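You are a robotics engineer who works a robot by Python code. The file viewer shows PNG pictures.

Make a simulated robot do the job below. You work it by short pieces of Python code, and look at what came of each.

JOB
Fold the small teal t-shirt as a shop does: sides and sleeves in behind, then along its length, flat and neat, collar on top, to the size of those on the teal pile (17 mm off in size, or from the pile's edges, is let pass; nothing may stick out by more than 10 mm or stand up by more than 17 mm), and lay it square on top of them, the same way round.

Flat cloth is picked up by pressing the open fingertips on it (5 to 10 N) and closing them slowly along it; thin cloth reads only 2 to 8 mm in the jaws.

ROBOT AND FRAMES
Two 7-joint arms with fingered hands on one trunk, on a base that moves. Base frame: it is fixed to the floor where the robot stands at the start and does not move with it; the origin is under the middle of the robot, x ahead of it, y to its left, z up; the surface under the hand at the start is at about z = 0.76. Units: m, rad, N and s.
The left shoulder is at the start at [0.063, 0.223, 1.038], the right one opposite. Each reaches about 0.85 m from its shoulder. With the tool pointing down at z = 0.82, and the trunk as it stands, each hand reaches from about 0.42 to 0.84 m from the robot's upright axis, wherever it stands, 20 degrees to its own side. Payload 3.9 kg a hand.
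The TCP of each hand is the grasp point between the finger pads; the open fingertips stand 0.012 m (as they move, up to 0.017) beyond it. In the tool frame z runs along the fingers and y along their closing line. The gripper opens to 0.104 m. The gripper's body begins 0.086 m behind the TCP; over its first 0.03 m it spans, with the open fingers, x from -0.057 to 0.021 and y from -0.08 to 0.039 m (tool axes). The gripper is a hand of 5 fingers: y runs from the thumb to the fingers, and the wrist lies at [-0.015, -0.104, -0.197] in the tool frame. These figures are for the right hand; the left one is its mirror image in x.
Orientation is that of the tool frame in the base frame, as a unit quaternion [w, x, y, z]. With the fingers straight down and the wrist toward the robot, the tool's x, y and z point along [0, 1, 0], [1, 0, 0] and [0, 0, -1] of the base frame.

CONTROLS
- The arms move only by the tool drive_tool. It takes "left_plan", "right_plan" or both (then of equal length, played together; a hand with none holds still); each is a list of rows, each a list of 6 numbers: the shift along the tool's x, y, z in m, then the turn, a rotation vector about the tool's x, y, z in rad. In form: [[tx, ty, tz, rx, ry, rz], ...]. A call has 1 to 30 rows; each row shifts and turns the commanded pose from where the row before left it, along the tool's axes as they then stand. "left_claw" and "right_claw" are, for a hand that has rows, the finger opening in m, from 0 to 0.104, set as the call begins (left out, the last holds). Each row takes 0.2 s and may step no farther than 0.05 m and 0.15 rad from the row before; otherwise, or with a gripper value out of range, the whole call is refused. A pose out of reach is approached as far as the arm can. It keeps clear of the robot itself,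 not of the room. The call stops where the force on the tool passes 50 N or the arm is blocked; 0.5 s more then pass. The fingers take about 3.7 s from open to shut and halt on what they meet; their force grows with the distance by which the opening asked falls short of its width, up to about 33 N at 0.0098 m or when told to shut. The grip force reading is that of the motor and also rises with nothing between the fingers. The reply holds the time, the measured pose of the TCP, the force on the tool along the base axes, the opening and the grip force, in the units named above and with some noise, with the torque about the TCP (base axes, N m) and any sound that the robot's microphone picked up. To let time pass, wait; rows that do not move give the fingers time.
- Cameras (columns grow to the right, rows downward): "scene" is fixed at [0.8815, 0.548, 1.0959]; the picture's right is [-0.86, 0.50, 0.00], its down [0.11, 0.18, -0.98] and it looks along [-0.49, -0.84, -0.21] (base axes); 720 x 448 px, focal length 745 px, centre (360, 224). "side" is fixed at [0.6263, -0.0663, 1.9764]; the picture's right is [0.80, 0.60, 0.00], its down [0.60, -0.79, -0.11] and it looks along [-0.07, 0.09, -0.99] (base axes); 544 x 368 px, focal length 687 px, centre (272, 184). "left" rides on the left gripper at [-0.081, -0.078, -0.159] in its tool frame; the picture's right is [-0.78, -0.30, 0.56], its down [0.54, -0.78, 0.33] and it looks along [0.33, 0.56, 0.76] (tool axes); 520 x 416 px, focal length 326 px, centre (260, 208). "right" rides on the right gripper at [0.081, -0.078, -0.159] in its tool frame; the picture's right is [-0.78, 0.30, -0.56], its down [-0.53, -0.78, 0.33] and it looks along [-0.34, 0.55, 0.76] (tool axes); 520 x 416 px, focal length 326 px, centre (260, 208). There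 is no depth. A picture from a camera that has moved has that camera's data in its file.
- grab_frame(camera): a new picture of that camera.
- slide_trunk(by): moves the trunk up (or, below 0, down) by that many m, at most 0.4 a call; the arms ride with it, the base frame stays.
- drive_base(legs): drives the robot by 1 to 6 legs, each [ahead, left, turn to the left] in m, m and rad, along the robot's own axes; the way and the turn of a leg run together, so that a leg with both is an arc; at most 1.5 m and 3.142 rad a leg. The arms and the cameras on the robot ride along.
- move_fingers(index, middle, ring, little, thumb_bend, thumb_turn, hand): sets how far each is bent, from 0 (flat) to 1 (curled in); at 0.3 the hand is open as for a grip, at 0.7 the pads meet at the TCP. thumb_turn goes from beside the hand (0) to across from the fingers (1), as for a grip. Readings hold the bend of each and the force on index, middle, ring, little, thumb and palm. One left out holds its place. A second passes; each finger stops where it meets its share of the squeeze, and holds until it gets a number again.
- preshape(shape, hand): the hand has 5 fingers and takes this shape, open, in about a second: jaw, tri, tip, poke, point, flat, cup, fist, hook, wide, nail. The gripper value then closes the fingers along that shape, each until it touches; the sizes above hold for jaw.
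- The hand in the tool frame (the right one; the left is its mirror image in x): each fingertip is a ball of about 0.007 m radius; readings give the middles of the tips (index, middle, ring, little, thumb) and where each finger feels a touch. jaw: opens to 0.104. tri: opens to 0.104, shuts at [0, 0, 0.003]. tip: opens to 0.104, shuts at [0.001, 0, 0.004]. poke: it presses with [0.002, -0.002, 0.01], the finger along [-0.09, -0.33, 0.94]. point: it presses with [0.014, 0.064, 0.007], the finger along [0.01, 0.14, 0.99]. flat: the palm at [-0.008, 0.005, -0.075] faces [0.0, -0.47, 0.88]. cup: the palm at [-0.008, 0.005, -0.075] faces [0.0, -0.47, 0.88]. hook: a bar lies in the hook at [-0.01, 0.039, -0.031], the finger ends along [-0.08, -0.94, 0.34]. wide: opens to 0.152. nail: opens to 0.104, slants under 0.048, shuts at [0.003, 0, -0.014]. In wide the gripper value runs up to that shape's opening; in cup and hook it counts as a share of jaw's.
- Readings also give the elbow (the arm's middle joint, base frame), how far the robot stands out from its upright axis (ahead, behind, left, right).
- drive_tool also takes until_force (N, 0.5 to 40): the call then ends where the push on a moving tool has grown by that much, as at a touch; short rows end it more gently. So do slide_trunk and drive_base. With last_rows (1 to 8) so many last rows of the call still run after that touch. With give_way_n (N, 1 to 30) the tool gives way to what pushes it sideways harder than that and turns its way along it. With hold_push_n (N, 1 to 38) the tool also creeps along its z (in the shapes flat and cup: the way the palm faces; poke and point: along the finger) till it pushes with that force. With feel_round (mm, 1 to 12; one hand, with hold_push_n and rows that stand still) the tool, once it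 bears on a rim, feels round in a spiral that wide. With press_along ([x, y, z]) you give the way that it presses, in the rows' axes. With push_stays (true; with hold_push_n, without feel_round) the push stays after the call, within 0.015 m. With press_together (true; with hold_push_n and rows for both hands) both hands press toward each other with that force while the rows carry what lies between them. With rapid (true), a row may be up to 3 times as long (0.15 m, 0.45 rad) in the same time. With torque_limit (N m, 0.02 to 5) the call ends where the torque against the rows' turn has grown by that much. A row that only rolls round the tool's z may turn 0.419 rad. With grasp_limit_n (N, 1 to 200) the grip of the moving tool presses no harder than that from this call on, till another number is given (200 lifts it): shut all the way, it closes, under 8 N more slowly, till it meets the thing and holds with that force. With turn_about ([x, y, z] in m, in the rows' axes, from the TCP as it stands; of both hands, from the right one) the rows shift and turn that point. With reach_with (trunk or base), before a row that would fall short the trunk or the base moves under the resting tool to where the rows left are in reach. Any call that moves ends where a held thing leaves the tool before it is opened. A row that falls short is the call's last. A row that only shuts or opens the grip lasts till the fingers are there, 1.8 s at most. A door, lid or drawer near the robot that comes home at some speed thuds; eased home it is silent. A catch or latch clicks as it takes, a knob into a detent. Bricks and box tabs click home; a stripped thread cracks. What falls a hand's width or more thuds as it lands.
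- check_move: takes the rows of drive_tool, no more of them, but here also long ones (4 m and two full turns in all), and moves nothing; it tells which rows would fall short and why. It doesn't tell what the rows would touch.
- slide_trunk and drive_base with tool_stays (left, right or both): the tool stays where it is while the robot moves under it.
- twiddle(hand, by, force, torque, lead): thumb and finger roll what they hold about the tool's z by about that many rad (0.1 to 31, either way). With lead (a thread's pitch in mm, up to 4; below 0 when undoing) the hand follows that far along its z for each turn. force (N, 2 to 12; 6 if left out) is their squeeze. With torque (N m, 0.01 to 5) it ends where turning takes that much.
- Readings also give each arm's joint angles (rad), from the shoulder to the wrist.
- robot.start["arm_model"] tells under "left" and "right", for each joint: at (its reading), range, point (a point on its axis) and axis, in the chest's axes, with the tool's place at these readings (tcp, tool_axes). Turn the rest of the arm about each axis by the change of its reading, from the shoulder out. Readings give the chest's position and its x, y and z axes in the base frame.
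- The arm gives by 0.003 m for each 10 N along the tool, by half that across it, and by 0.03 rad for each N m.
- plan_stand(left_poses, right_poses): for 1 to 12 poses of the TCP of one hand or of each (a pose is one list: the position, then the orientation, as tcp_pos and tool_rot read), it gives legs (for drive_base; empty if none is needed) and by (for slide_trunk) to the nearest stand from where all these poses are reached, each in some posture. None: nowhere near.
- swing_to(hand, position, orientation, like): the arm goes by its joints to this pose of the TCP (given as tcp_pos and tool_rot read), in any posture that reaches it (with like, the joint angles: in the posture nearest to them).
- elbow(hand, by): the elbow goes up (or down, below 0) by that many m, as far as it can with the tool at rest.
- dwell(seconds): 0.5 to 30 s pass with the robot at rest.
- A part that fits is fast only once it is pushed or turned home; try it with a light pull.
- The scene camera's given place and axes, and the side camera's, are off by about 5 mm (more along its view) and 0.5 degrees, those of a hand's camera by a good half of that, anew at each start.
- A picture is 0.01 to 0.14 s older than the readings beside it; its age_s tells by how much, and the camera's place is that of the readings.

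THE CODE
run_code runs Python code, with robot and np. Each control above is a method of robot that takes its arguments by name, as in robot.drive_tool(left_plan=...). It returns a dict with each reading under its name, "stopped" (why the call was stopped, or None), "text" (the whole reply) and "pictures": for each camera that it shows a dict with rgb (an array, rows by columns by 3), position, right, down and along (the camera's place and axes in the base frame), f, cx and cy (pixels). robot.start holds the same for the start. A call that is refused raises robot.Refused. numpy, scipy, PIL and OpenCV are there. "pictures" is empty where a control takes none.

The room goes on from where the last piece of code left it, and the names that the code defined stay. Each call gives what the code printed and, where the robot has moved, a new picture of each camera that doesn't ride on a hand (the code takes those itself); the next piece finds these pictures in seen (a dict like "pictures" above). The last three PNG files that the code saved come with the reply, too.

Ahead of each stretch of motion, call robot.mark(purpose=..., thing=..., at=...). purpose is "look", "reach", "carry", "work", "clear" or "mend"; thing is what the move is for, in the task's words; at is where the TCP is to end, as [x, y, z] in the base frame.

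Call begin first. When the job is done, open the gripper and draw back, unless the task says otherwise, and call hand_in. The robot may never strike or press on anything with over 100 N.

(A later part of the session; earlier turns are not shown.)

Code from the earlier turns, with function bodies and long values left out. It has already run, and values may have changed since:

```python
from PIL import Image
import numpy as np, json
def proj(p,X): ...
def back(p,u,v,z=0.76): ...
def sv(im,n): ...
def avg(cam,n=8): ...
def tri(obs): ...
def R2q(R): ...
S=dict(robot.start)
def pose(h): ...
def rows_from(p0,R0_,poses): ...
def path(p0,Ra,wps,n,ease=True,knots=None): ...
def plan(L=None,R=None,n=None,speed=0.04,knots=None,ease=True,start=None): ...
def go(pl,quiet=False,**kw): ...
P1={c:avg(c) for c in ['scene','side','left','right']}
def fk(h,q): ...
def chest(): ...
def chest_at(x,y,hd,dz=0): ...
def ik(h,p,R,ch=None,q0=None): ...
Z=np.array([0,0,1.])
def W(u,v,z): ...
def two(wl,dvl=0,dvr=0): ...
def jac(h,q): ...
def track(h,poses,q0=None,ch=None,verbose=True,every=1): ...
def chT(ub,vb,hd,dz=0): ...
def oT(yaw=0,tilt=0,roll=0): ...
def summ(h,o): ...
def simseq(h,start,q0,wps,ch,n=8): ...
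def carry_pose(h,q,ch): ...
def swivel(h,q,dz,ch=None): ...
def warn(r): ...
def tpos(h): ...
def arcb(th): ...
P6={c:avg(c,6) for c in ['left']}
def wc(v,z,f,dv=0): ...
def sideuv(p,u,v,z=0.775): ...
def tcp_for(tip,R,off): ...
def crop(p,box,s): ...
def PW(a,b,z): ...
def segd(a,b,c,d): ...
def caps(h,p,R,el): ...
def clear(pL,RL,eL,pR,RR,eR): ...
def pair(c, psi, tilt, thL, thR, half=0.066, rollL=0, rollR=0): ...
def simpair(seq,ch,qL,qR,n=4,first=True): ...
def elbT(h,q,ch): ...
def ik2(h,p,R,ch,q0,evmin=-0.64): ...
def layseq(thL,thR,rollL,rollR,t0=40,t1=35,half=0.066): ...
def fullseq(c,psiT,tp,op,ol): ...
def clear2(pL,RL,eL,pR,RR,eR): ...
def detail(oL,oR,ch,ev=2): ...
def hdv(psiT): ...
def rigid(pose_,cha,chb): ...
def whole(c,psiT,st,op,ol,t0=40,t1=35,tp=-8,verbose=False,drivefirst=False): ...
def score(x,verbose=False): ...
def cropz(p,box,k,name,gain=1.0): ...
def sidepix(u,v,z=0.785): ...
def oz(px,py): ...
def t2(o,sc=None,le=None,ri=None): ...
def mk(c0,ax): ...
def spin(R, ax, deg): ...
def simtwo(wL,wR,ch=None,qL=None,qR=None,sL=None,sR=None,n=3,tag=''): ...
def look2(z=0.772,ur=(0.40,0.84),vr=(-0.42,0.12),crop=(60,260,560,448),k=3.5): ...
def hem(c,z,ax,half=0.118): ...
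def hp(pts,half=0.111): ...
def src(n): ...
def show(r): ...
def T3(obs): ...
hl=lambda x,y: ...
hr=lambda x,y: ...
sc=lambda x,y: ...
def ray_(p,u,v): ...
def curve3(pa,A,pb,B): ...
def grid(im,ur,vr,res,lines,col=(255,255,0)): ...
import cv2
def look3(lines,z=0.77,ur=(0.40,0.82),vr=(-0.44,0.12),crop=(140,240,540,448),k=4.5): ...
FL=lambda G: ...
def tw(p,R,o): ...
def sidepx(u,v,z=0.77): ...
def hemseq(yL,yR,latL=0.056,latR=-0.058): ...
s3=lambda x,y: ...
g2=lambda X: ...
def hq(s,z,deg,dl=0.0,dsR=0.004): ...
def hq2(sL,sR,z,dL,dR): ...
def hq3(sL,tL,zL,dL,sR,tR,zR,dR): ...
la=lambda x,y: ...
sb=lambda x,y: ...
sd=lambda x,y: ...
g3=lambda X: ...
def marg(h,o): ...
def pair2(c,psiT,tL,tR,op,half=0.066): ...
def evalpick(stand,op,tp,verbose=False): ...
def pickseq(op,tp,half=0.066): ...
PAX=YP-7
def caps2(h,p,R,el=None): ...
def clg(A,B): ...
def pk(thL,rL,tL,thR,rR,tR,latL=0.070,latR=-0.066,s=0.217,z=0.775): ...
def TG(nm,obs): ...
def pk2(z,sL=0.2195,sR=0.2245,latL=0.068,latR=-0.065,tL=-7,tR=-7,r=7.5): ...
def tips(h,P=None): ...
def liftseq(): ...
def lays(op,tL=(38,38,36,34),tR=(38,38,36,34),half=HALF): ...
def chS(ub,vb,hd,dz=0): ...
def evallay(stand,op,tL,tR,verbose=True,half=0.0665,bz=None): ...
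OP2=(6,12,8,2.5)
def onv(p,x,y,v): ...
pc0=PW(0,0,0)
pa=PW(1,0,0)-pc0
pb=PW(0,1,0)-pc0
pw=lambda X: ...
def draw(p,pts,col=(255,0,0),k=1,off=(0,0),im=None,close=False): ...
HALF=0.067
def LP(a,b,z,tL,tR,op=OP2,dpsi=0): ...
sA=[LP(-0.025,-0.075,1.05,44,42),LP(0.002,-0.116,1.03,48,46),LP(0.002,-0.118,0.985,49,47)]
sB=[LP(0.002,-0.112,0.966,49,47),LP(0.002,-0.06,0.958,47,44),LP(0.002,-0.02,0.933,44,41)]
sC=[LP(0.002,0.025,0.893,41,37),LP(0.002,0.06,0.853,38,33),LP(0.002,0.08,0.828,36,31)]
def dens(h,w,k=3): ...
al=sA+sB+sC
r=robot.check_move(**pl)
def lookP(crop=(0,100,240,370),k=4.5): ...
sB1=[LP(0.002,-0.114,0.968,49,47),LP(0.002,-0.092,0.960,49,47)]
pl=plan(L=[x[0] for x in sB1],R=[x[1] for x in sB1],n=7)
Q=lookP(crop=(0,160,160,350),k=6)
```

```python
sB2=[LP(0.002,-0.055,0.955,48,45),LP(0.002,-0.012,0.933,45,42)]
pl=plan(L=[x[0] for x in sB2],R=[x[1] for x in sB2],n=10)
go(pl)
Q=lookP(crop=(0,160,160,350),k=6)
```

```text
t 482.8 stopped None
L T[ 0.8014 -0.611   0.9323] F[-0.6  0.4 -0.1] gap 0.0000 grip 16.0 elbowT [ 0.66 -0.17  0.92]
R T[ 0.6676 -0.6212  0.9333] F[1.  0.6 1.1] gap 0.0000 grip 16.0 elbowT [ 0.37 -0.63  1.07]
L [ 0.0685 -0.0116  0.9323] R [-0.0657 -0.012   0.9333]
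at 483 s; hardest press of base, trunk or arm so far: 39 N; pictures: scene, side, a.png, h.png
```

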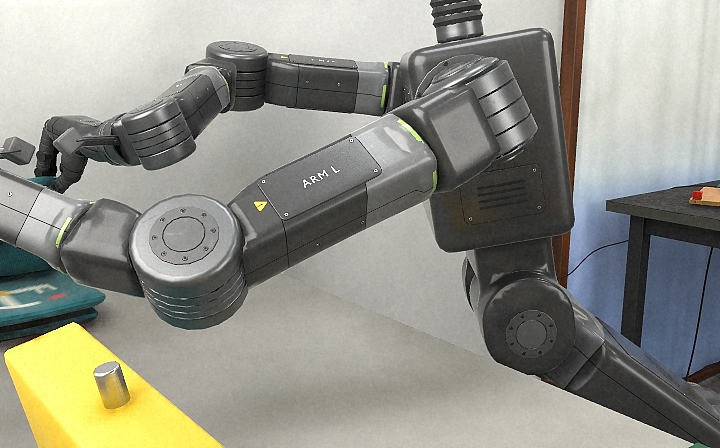

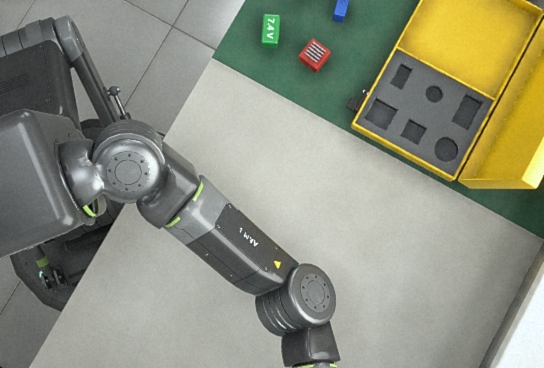

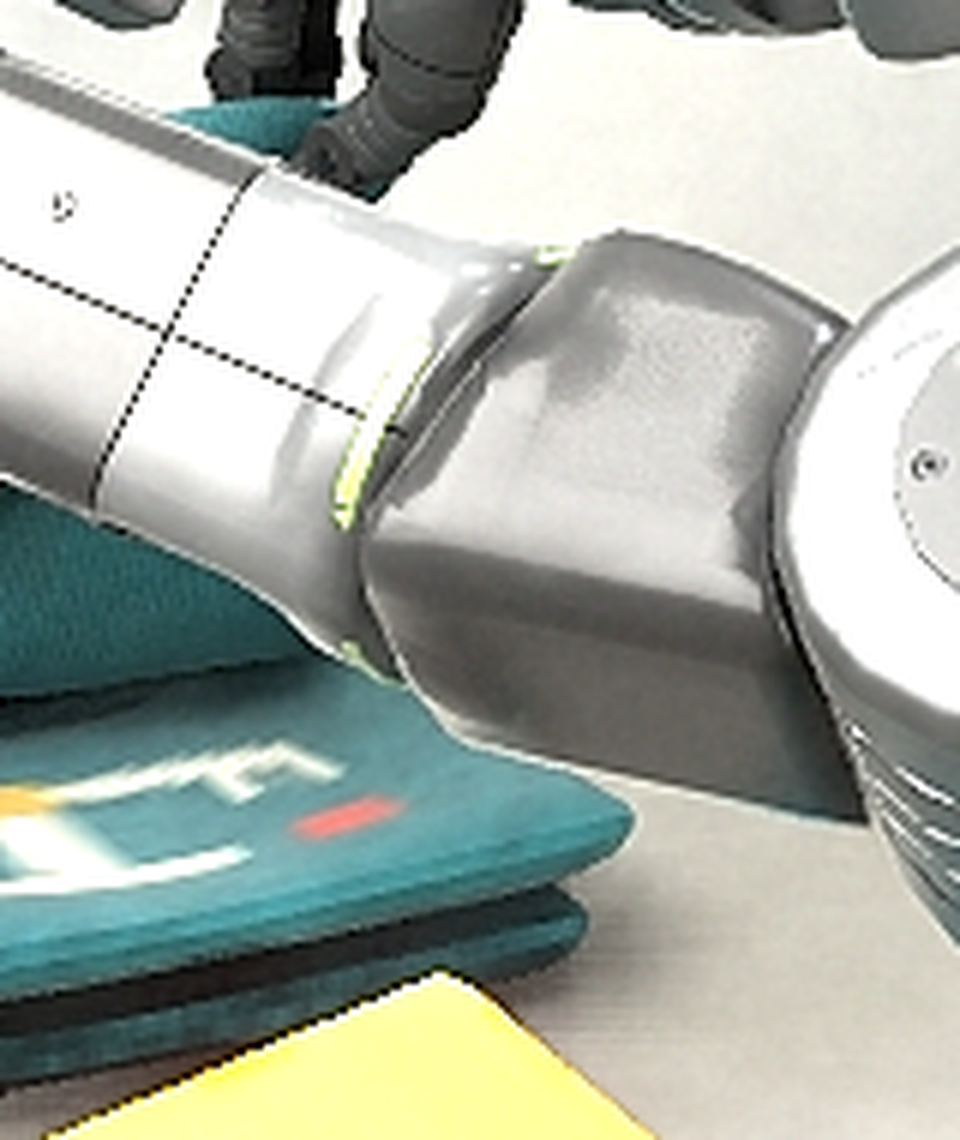

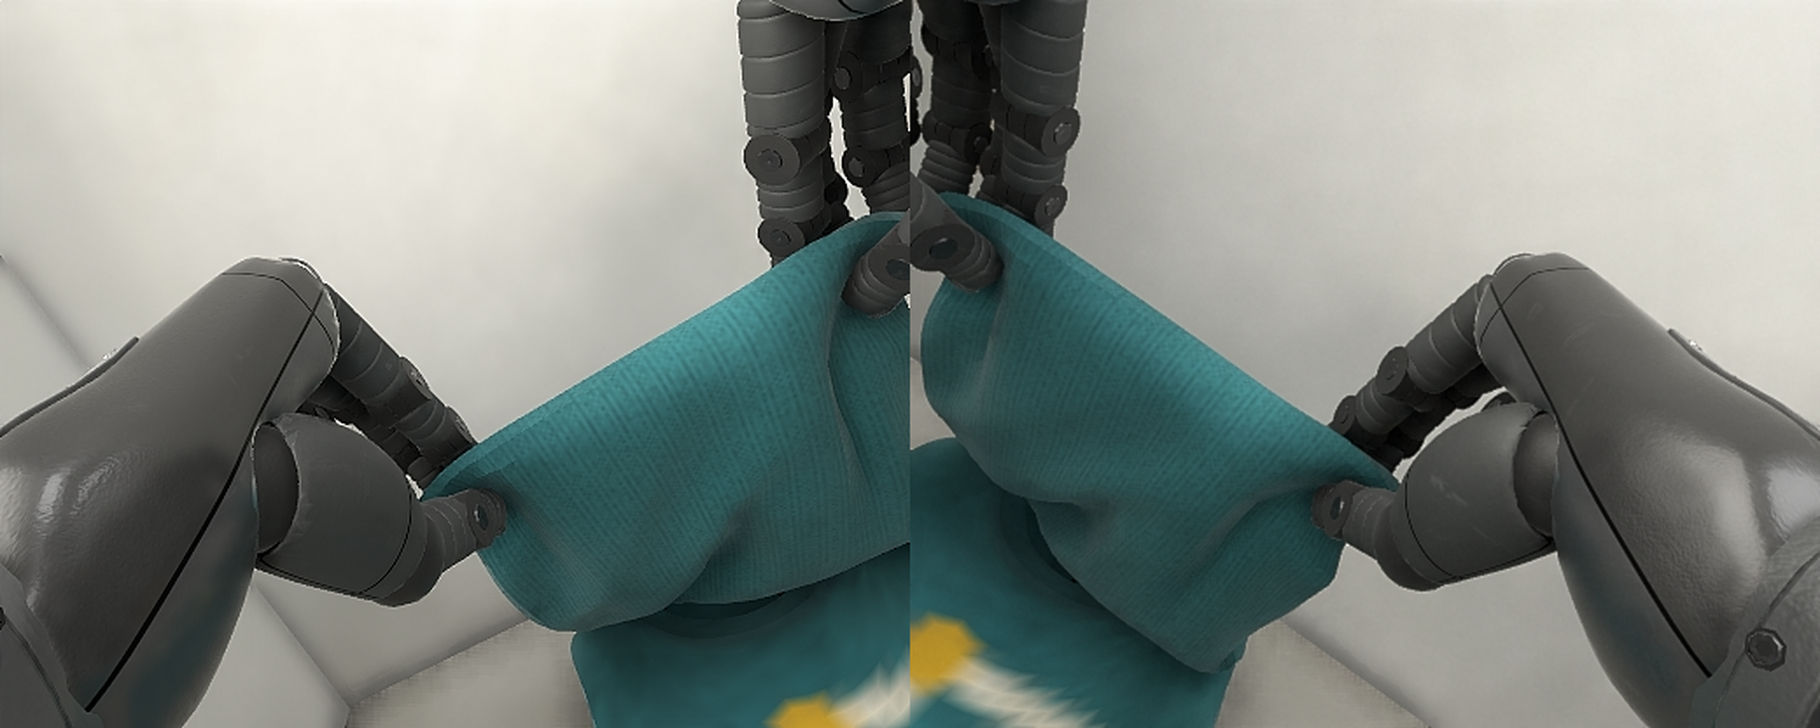

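```python
sC=[LP(0.001,0.032,0.897,42,38),LP(0.001,0.062,0.858,39,34)]
pl=plan(L=[x[0] for x in sC],R=[x[1] for x in sC],n=11)
r=robot.check_move(**pl); assert 'every row' in r['text']
go(pl)
Q=lookP(crop=(0,160,160,350),k=6)
```

```text
t 485.5 stopped None
L T[ 0.795  -0.5377  0.8583] F[-0.6  0.4  0.2] gap 0.0000 grip 16.5 elbowT [ 0.65 -0.1   0.89]
R T[ 0.6625 -0.5474  0.858 ] F[0.9 0.3 1.1] gap 0.0000 grip 15.6 elbowT [ 0.39 -0.59  1.05]
L [0.0675 0.062  0.8583] R [-0.0654  0.062   0.858 ]
at 486 s; hardest press of base, trunk or arm so far: 39 N; pictures: scene, side, a.png, h.png
```

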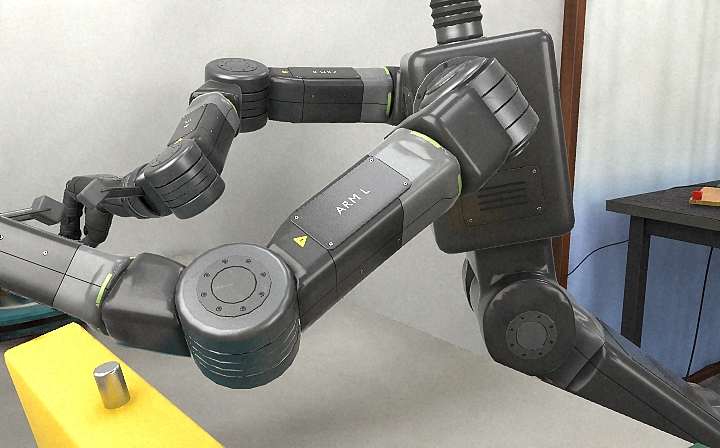

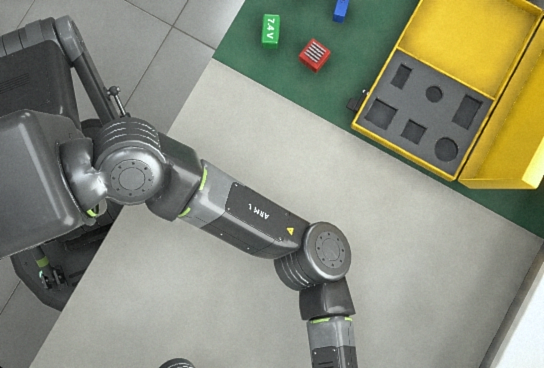

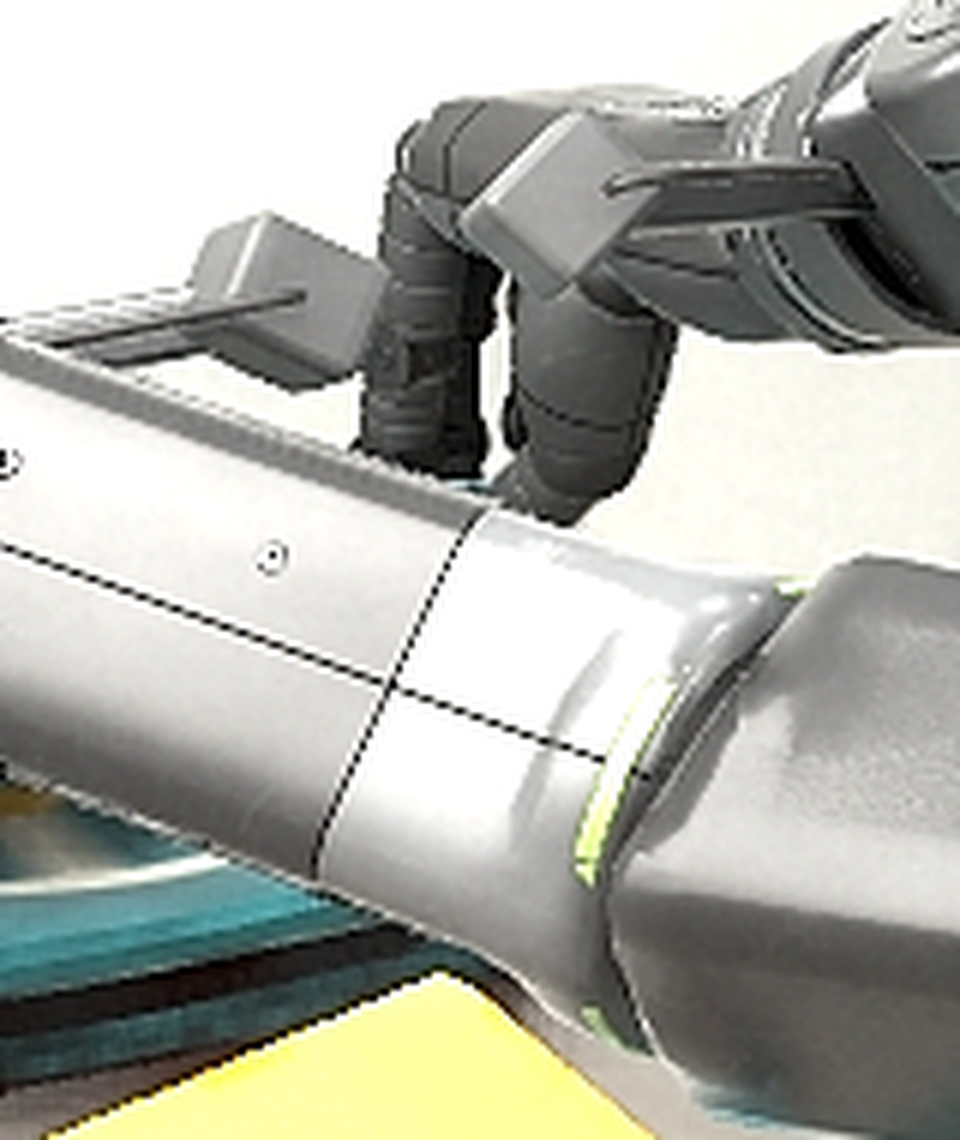

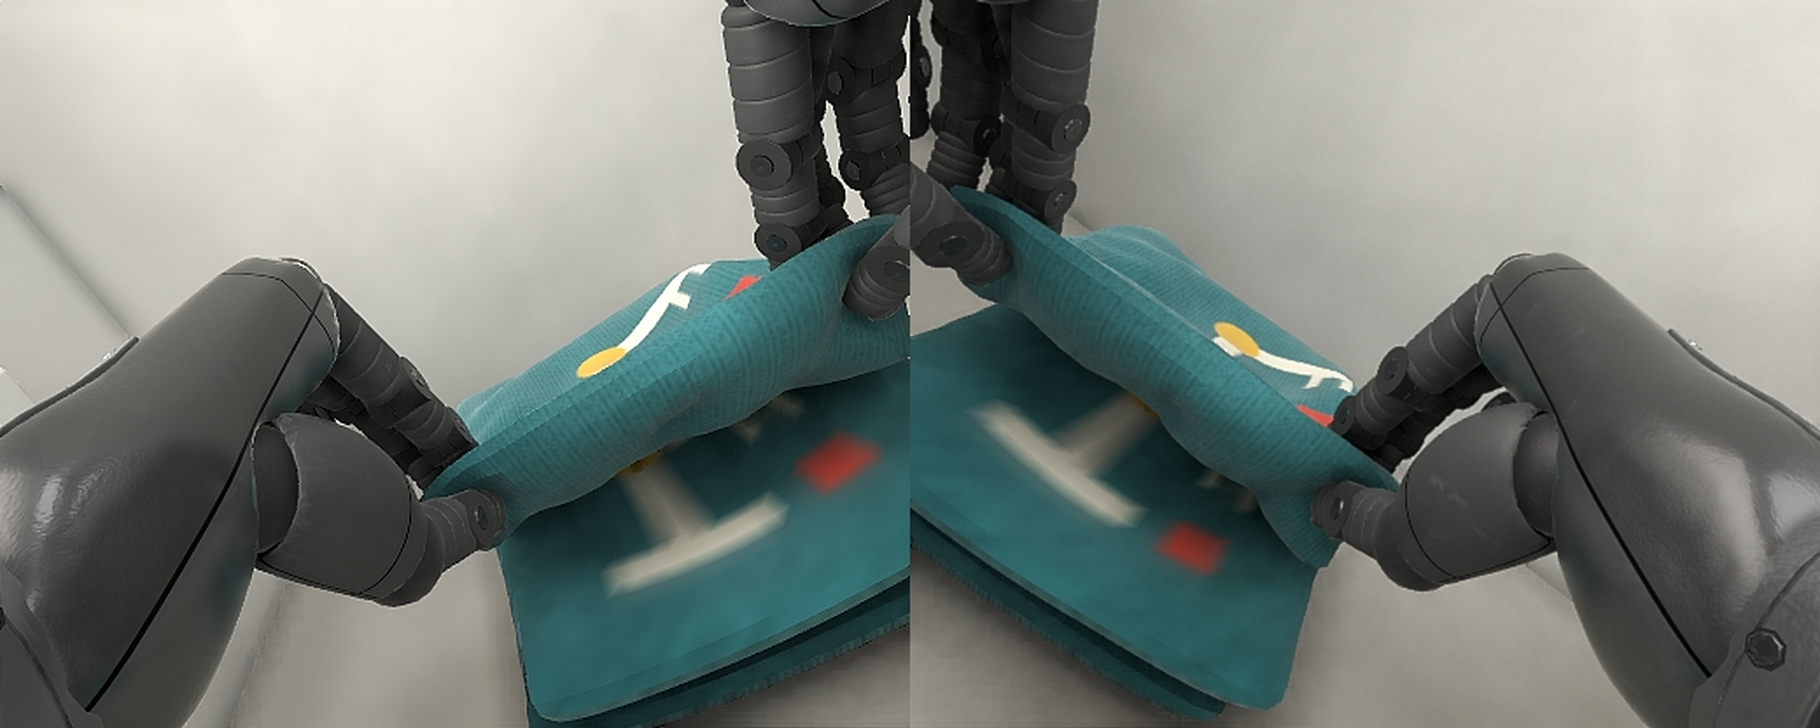

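```python
def TP(nm,obs):
    X,e=tri(obs); print(nm,'pile',np.round(pw(X),4),[x.tolist() for x in e]); return X
TP('bar far',[hl(612,583),hr(978,412)]); TP('bar near',[hl(781,506),hr(1137,520)]); TP('red',[hl(837,463),hr(1192,548)]); TP('my elbow',[hl(602,362),hr(1237,339)])
TP('my claw',[hl(684,301),hr(1312,383)])
for z in (0.80,):
    print('fold L',[np.round(pw(back(*hl(x,y),z)),3)[:2].tolist() for x,y in [(545,715),(650,690),(780,635),(900,578)]])
    print('fold R',[np.round(pw(back(*hr(x,y),z)),3)[:2].tolist() for x,y in [(920,495),(1050,595),(1170,670),(1270,714)]])
    print('far side',[np.round(pw(back(*hl(x,y),z)),3)[:2].tolist() for x,y in [(500,560),(515,620),(530,690)]],[np.round(pw(back(*hr(x,y),z)),3)[:2].tolist() for x,y in [(915,337),(985,310)]])
    print('near side',[np.round(pw(back(*hr(x,y),z)),3)[:2].tolist() for x,y in [(1316,575),(1307,640),(1297,698)]])
o=np.hstack([Q['left']['rgb'][100:416,220:520],Q['right']['rgb'][100:416,0:300]])
Image.fromarray(np.clip(o*1.3,0,255).astype(np.uint8)).resize((1800,948),Image.LANCZOS).save('a.png')
def orthoP(p,z=0.80,ar=(-0.13,0.13),br=(-0.15,0.15),res=0.0003,gain=1.2,box=True):
    a=np.arange(ar[1],ar[0],-res); b=np.arange(br[0],br[1],res); Aa,Bb=np.meshgrid(a,b)
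    X=pc0+Aa[...,None]*pa+Bb[...,None]*pb+z*Z; q=proj(p,X).astype(np.float32)
    im=cv2.remap(p['rgb'],q[...,0],q[...,1],cv2.INTER_CUBIC); im=np.clip(im*gain,0,255).astype(np.uint8)
    f=lambda a_,b_:(int(round((ar[1]-a_)/res)),int(round((b_-br[0])/res)))
    if box:
        cv2.rectangle(im,f(0.087,-0.109),f(-0.087,0.109),(255,255,0),1)
        for t in np.arange(-0.1,0.101,0.05):
            cv2.line(im,f(t,br[0]),f(t,br[0]+0.006),(255,0,0),1); cv2.line(im,f(ar[1],t),f(ar[1]-0.006,t),(255,0,0),1)
    return im
sv(np.hstack([orthoP(P6['left']),orthoP(P1['right'])]),'b.png')
```

```text
bar far pile [0.0453 0.0779 0.8031] [[-0.3, -0.4], [-0.3, 0.4]]
bar near pile [-0.0152  0.0696  0.7931] [[-2.1, -2.3], [-1.4, 2.4]]
red pile [-0.0364  0.0715  0.7988] [[-1.7, -1.6], [-1.0, 1.8]]
my elbow pile [ 0.0026 -0.0279  0.8277] [[-0.6, -0.7], [-0.4, 0.8]]
my claw pile [-0.0383 -0.006   0.8422] [[-0.7, -0.8], [-0.5, 0.9]]
fold L [[0.079, 0.109], [0.048, 0.116], [0.012, 0.119], [-0.02, 0.119]]
fold R [[0.033, 0.111], [-0.011, 0.114], [-0.05, 0.114], [-0.082, 0.108]]
far side [[0.084, 0.033], [0.083, 0.069], [0.082, 0.098]] [[0.082, 0.062], [0.084, 0.028]]
near side [[-0.084, 0.046], [-0.087, 0.076], [-0.089, 0.098]]
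at 486 s; hardest press of base, trunk or arm so far: 39 N; pictures: a.png, b.png
```

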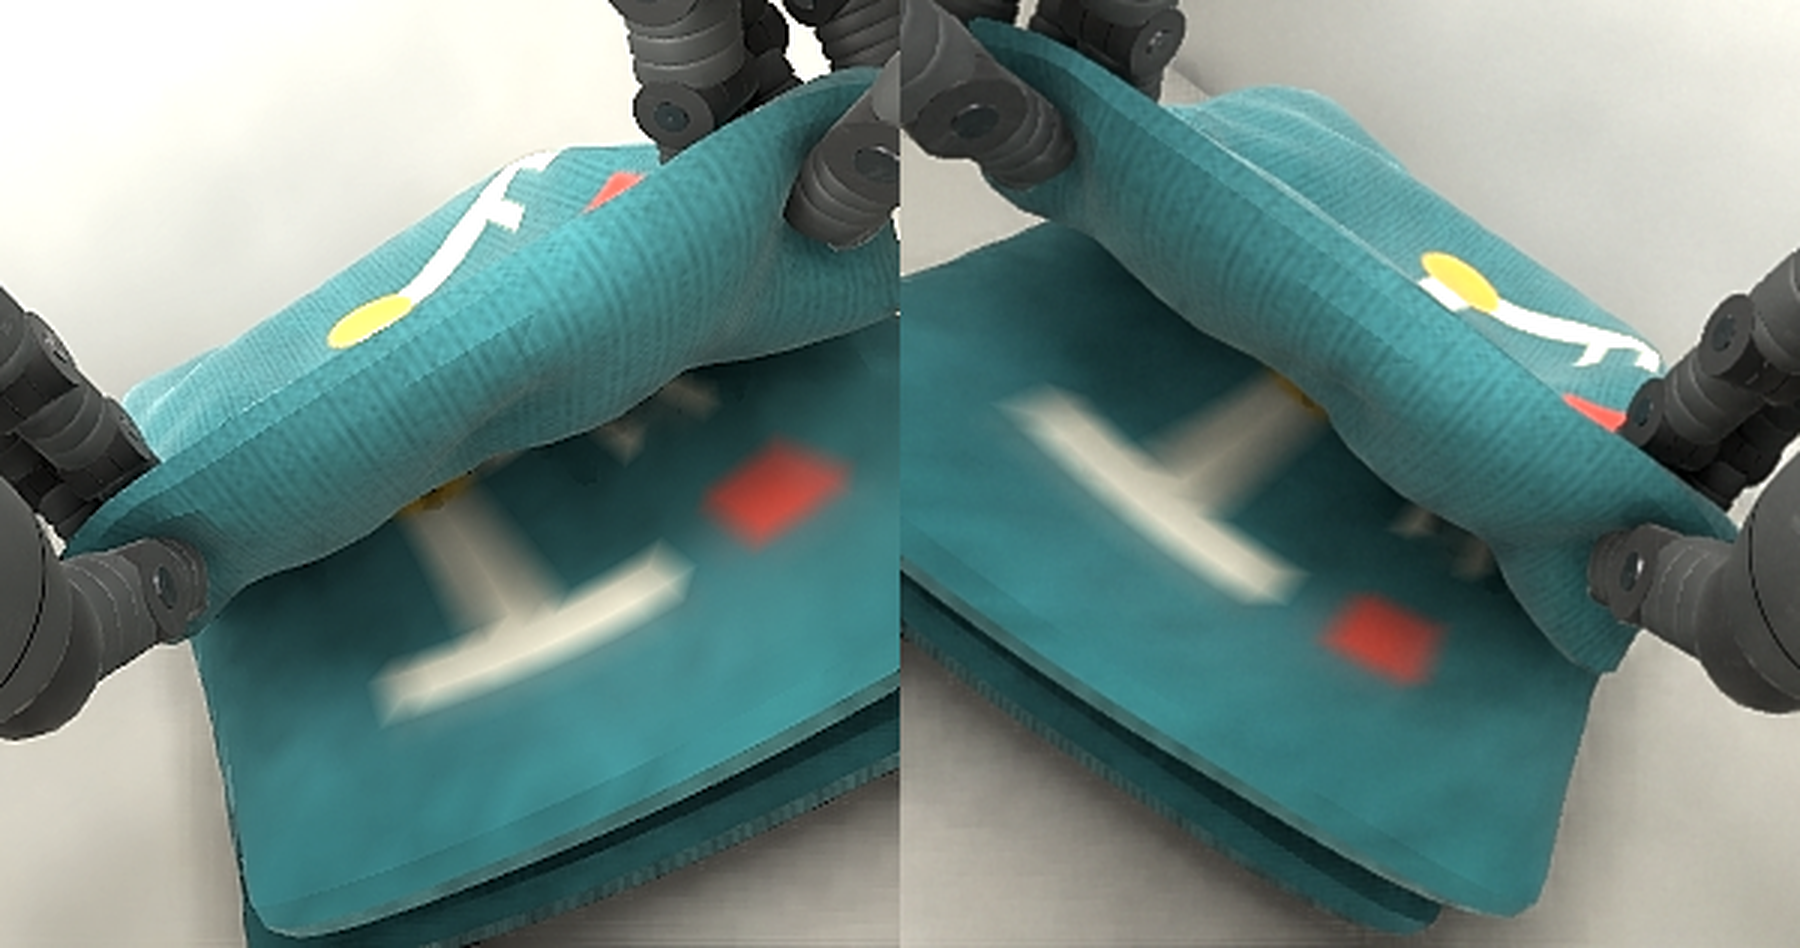

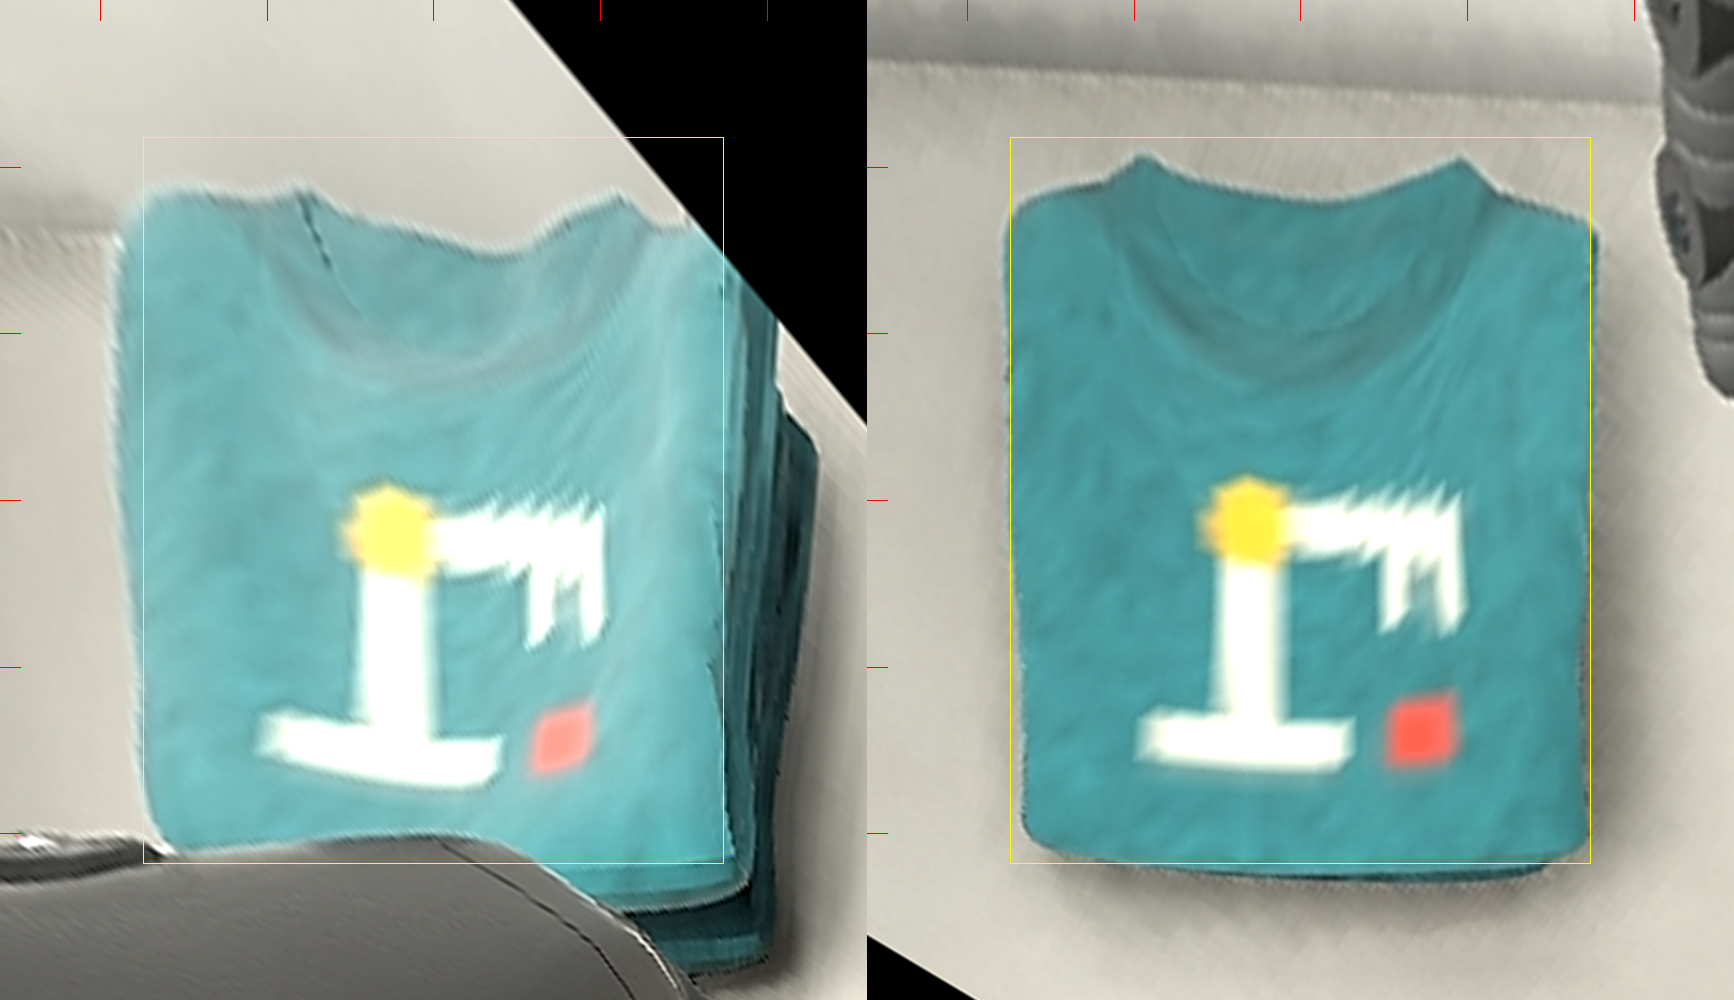

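```python
sD=[LP(0.002,0.078,0.842,37,32),LP(0.002,0.090,0.832,36,30)]
pl=plan(L=[x[0] for x in sD],R=[x[1] for x in sD],n=7)
r=robot.check_move(**pl); print(r['text'].split('left fingertips')[0][:500]); assert 'every row' in r['text']
go(pl)
Q=lookP(crop=(0,160,160,350),k=6)
o=np.hstack([Q['left']['rgb'][70:386,220:520],Q['right']['rgb'][70:386,0:300]])
Image.fromarray(np.clip(o*1.2,0,255).astype(np.uint8)).resize((1800,948),Image.LANCZOS).save('a.png')
al_=lambda x,y:(Q['left'],220+(x+0.5)/3-0.5,70+(y+0.5)/3-0.5); ar_=lambda x,y:(Q['right'],(x-900+0.5)/3-0.5,70+(y+0.5)/3-0.5)
```

```text
every row is in reach

t 488.0 stopped None
L T[ 0.7947 -0.5099  0.8317] F[-0.5  0.3  0.4] gap 0.0000 grip 15.5 elbowT [ 0.65 -0.08  0.88]
R T[ 0.6607 -0.5189  0.8322] F[1.  0.3 1.8] gap 0.0000 grip 16.4 elbowT [ 0.4  -0.57  1.03]
L [0.0692 0.0897 0.8317] R [-0.0651  0.0906  0.8322]
at 488 s; hardest press of base, trunk or arm so far: 39 N; pictures: scene, side, h.png, a.png
```

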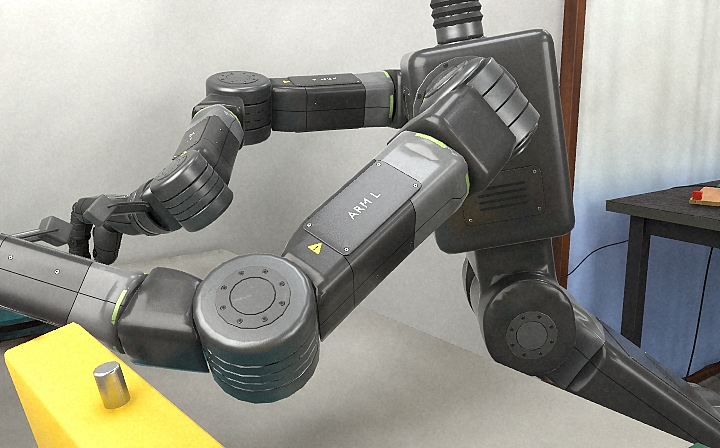

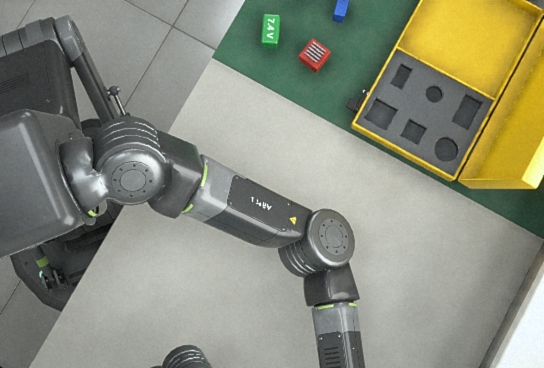

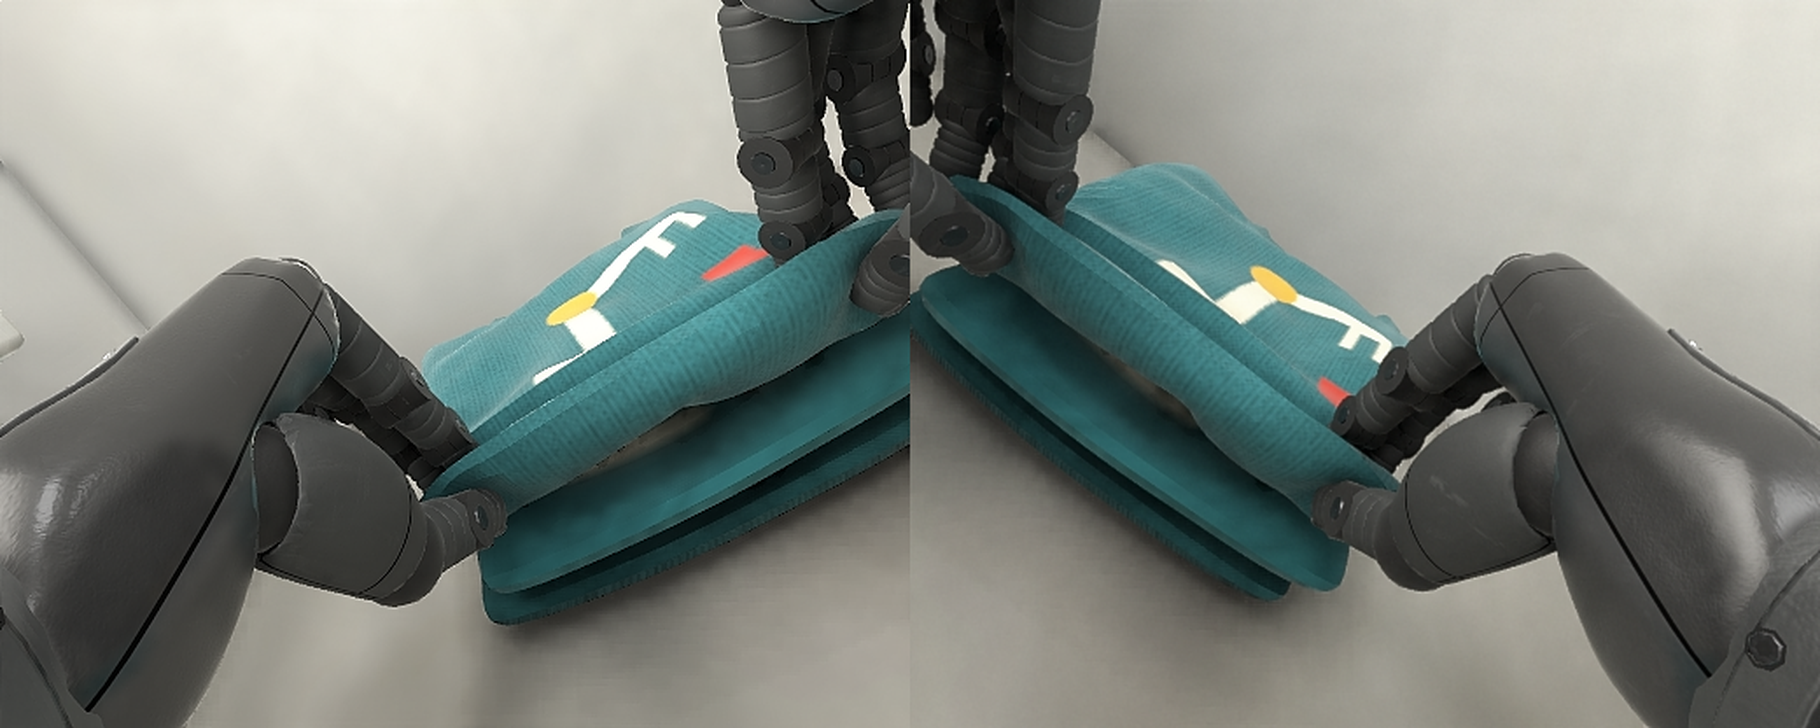

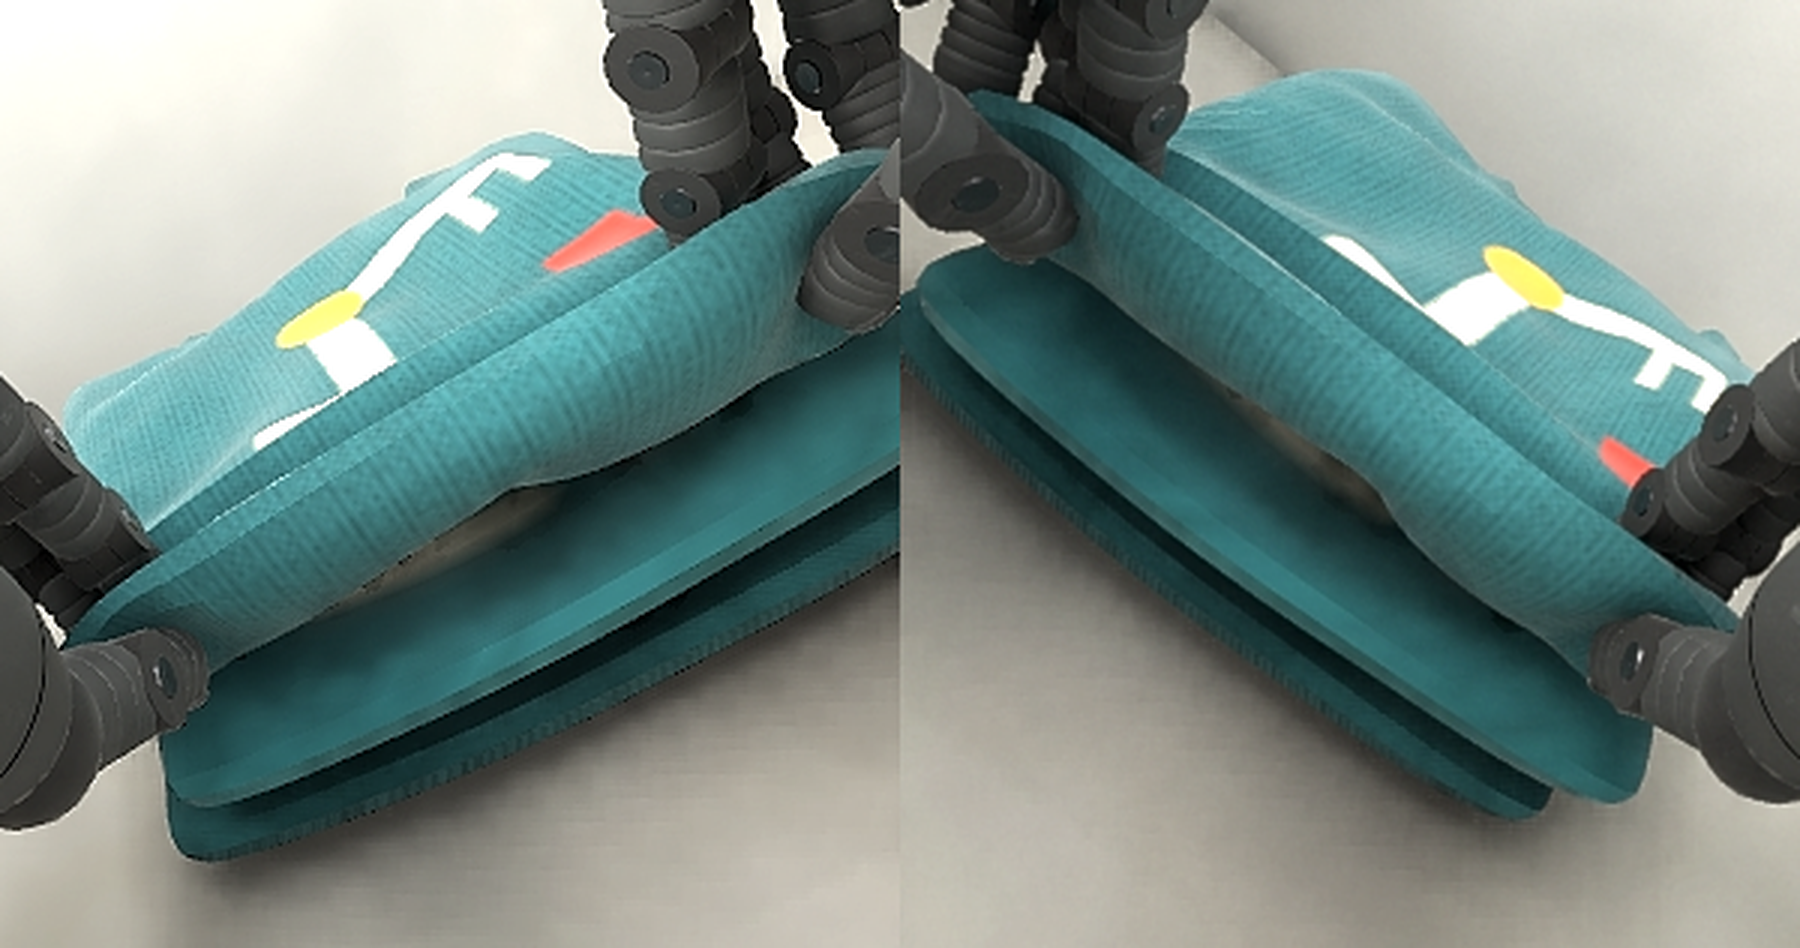

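```python
TP('far tip',[al_(197,333),ar_(1513,185)]); TP('near tip',[al_(408,183),ar_(1712,331)]); TP('circle',[al_(320,319),ar_(1523,278)])
TP('claw1 tip',[al_(487,221),ar_(1645,383)]); TP('red corner',[al_(611,211),ar_(1655,468)]); TP('red corner2',[al_(546,263),ar_(1603,440)]); TP('bar far',[al_(258,432),ar_(1335,238)])
TP('far bump',[al_(72,392),ar_(1330,70)])
TP('nose mid',[al_(430,398),ar_(1330,340)])
for h in ('left','right'):
    p,R=pose(h); print(h,np.round([pw(p+R.apply(t)) for t in S[h+'_fingertips']],3).tolist())
for z in (0.80,):
    print('fold L',[np.round(pw(back(*al_(x,y),z)),3)[:2].tolist() for x,y in [(200,805),(400,735),(650,610),(890,470)]])
    print('fold R',[np.round(pw(back(*ar_(x,y),z)),3)[:2].tolist() for x,y in [(925,310),(1150,520),(1400,700),(1610,802)]])
sv(np.hstack([orthoP(Q['left'],z=0.826),orthoP(Q['right'],z=0.826)]),'b.png')
```

```text
far tip pile [ 0.0368 -0.0965  0.8135] [[-0.1, -0.2], [-0.1, 0.2]]
near tip pile [-0.0518 -0.0775  0.8247] [[0.4, 0.3], [0.2, -0.4]]
circle pile [ 4.000e-03 -7.000e-04  8.275e-01] [[-0.1, -0.1], [-0.1, 0.2]]
claw1 tip pile [-0.0384  0.0281  0.8376] [[-0.4, -0.4], [-0.2, 0.5]]
red corner pile [-0.0489  0.0672  0.8403] [[-0.6, -0.5], [-0.3, 0.7]]
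red corner2 pile [-0.0374  0.0561  0.8325] [[-0.2, -0.2], [-0.1, 0.2]]
bar far pile [0.0331 0.0637 0.8358] [[0.3, 0.3], [0.1, -0.3]]
far bump pile [0.0682 0.0198 0.8502] [[2.7, 2.1], [0.9, -3.6]]
nose mid pile [0.0079 0.1245 0.8535] [[-0.1, -0.1], [-0.1, 0.2]]
left [[0.066, 0.085, 0.831], [0.079, 0.083, 0.827], [0.096, 0.085, 0.828], [0.114, 0.088, 0.837], [0.068, 0.1, 0.822]]
right [[-0.056, 0.088, 0.831], [-0.072, 0.082, 0.828], [-0.092, 0.083, 0.83], [-0.109, 0.085, 0.842], [-0.066, 0.102, 0.823]]
fold L [[0.077, 0.114], [0.038, 0.122], [-0.007, 0.124], [-0.05, 0.122]]
fold R [[0.072, 0.111], [0.018, 0.12], [-0.035, 0.12], [-0.079, 0.11]]
at 488 s; hardest press of base, trunk or arm so far: 39 N; pictures: b.png
```

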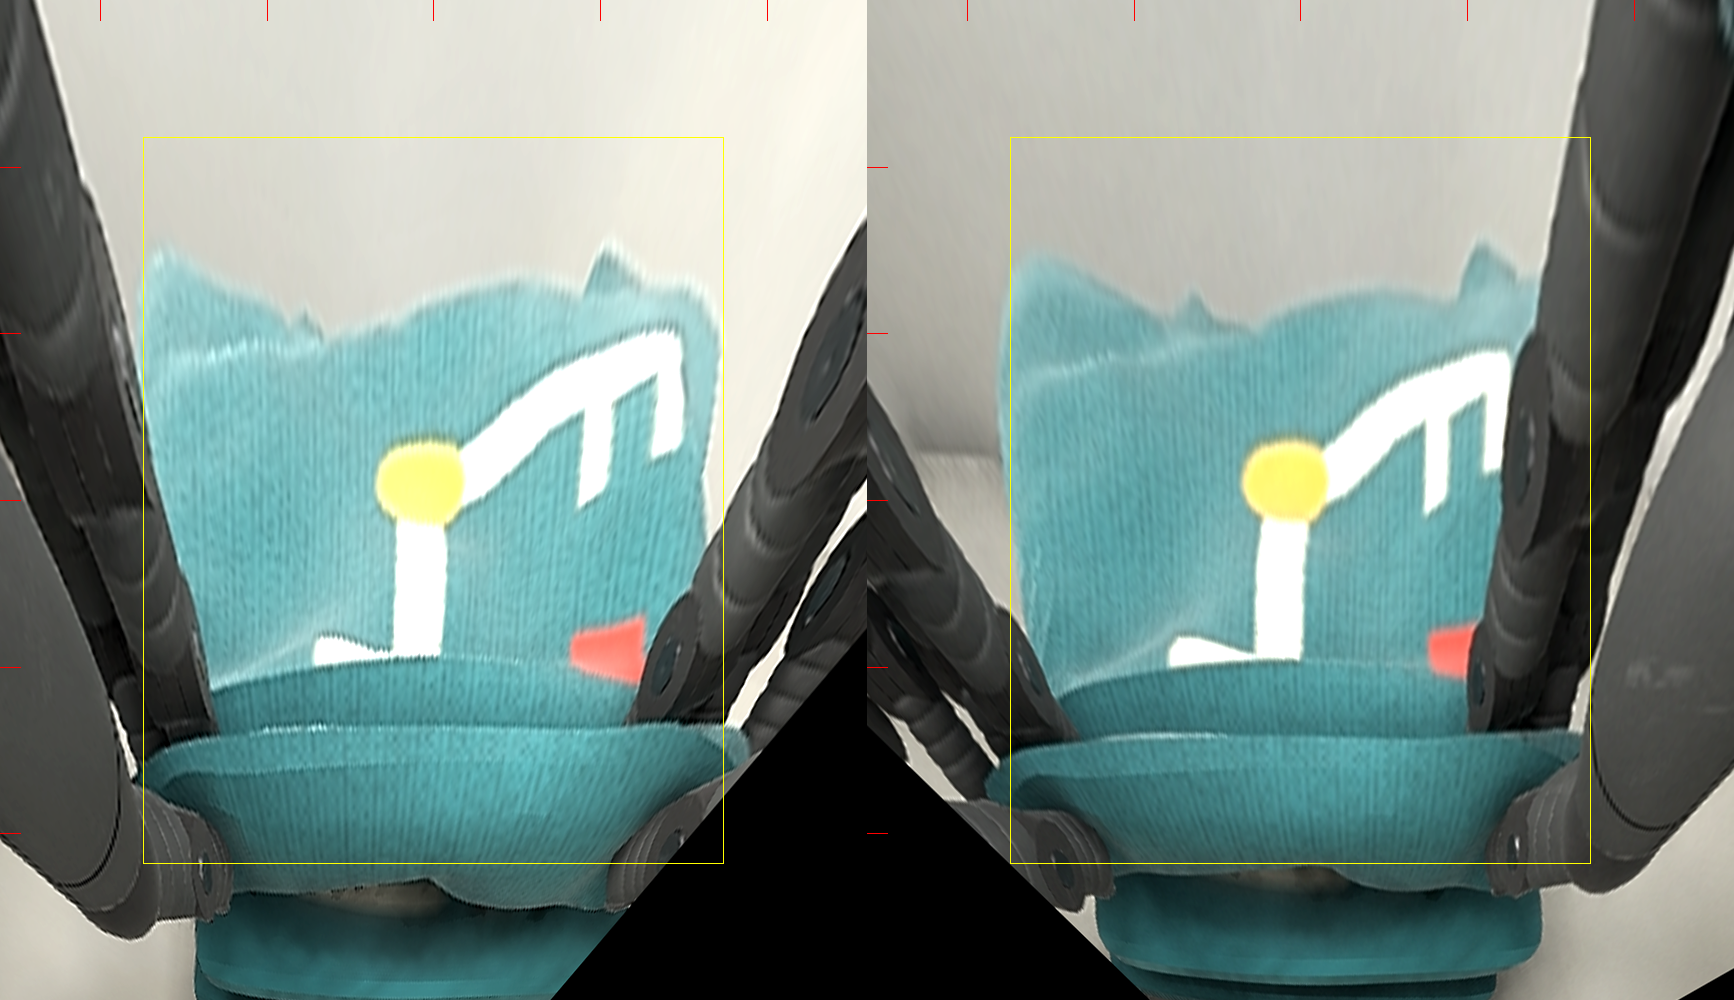

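```python
E1=LP(0.0025,0.092,0.826,36,30)
pl=plan(L=[E1[0]],R=[E1[1]],n=3)
for k in pl: pl[k]=pl[k]+[[0]*6]*5
r=robot.check_move(**pl); assert 'every row' in r['text']
robot.mark(purpose='clear',thing='folded teal t-shirt on the pile',at=PW(-0.065,0.16,0.87).tolist())
go(pl,left_claw=0.032,right_claw=0.032)
def lookQ(y0=70):
    Q=lookP(crop=(0,160,160,350),k=6)
    o=np.hstack([Q['left']['rgb'][y0:y0+316,220:520],Q['right']['rgb'][y0:y0+316,0:300]])
    Image.fromarray(np.clip(o*1.2,0,255).astype(np.uint8)).resize((1800,948),Image.LANCZOS).save('a.png'); return Q
Q=lookQ()
for h in ('left','right'):
    p,R=pose(h); print(h,np.round([pw(p+R.apply(t)) for t in S[h+'_fingertips']],3).tolist())
```

```text
t 489.7 stopped None
L T[ 0.7955 -0.5077  0.826 ] F[-0.1  0.8  0.2] gap 0.0329 grip 0.1 elbowT [ 0.65 -0.08  0.88]
R T[ 0.6612 -0.5176  0.826 ] F[0.3 0.5 1. ] gap 0.0333 grip 0.0 elbowT [ 0.4  -0.57  1.02]
L [0.0701 0.0918 0.826 ] R [-0.0645  0.0917  0.826 ]
left [[0.062, 0.072, 0.837], [0.078, 0.068, 0.837], [0.095, 0.067, 0.837], [0.112, 0.07, 0.846], [0.072, 0.11, 0.809]]
right [[-0.053, 0.072, 0.835], [-0.071, 0.067, 0.834], [-0.087, 0.064, 0.837], [-0.103, 0.066, 0.847], [-0.068, 0.111, 0.811]]
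at 490 s; hardest press of base, trunk or arm so far: 39 N; pictures: scene, side, h.png, a.png
```

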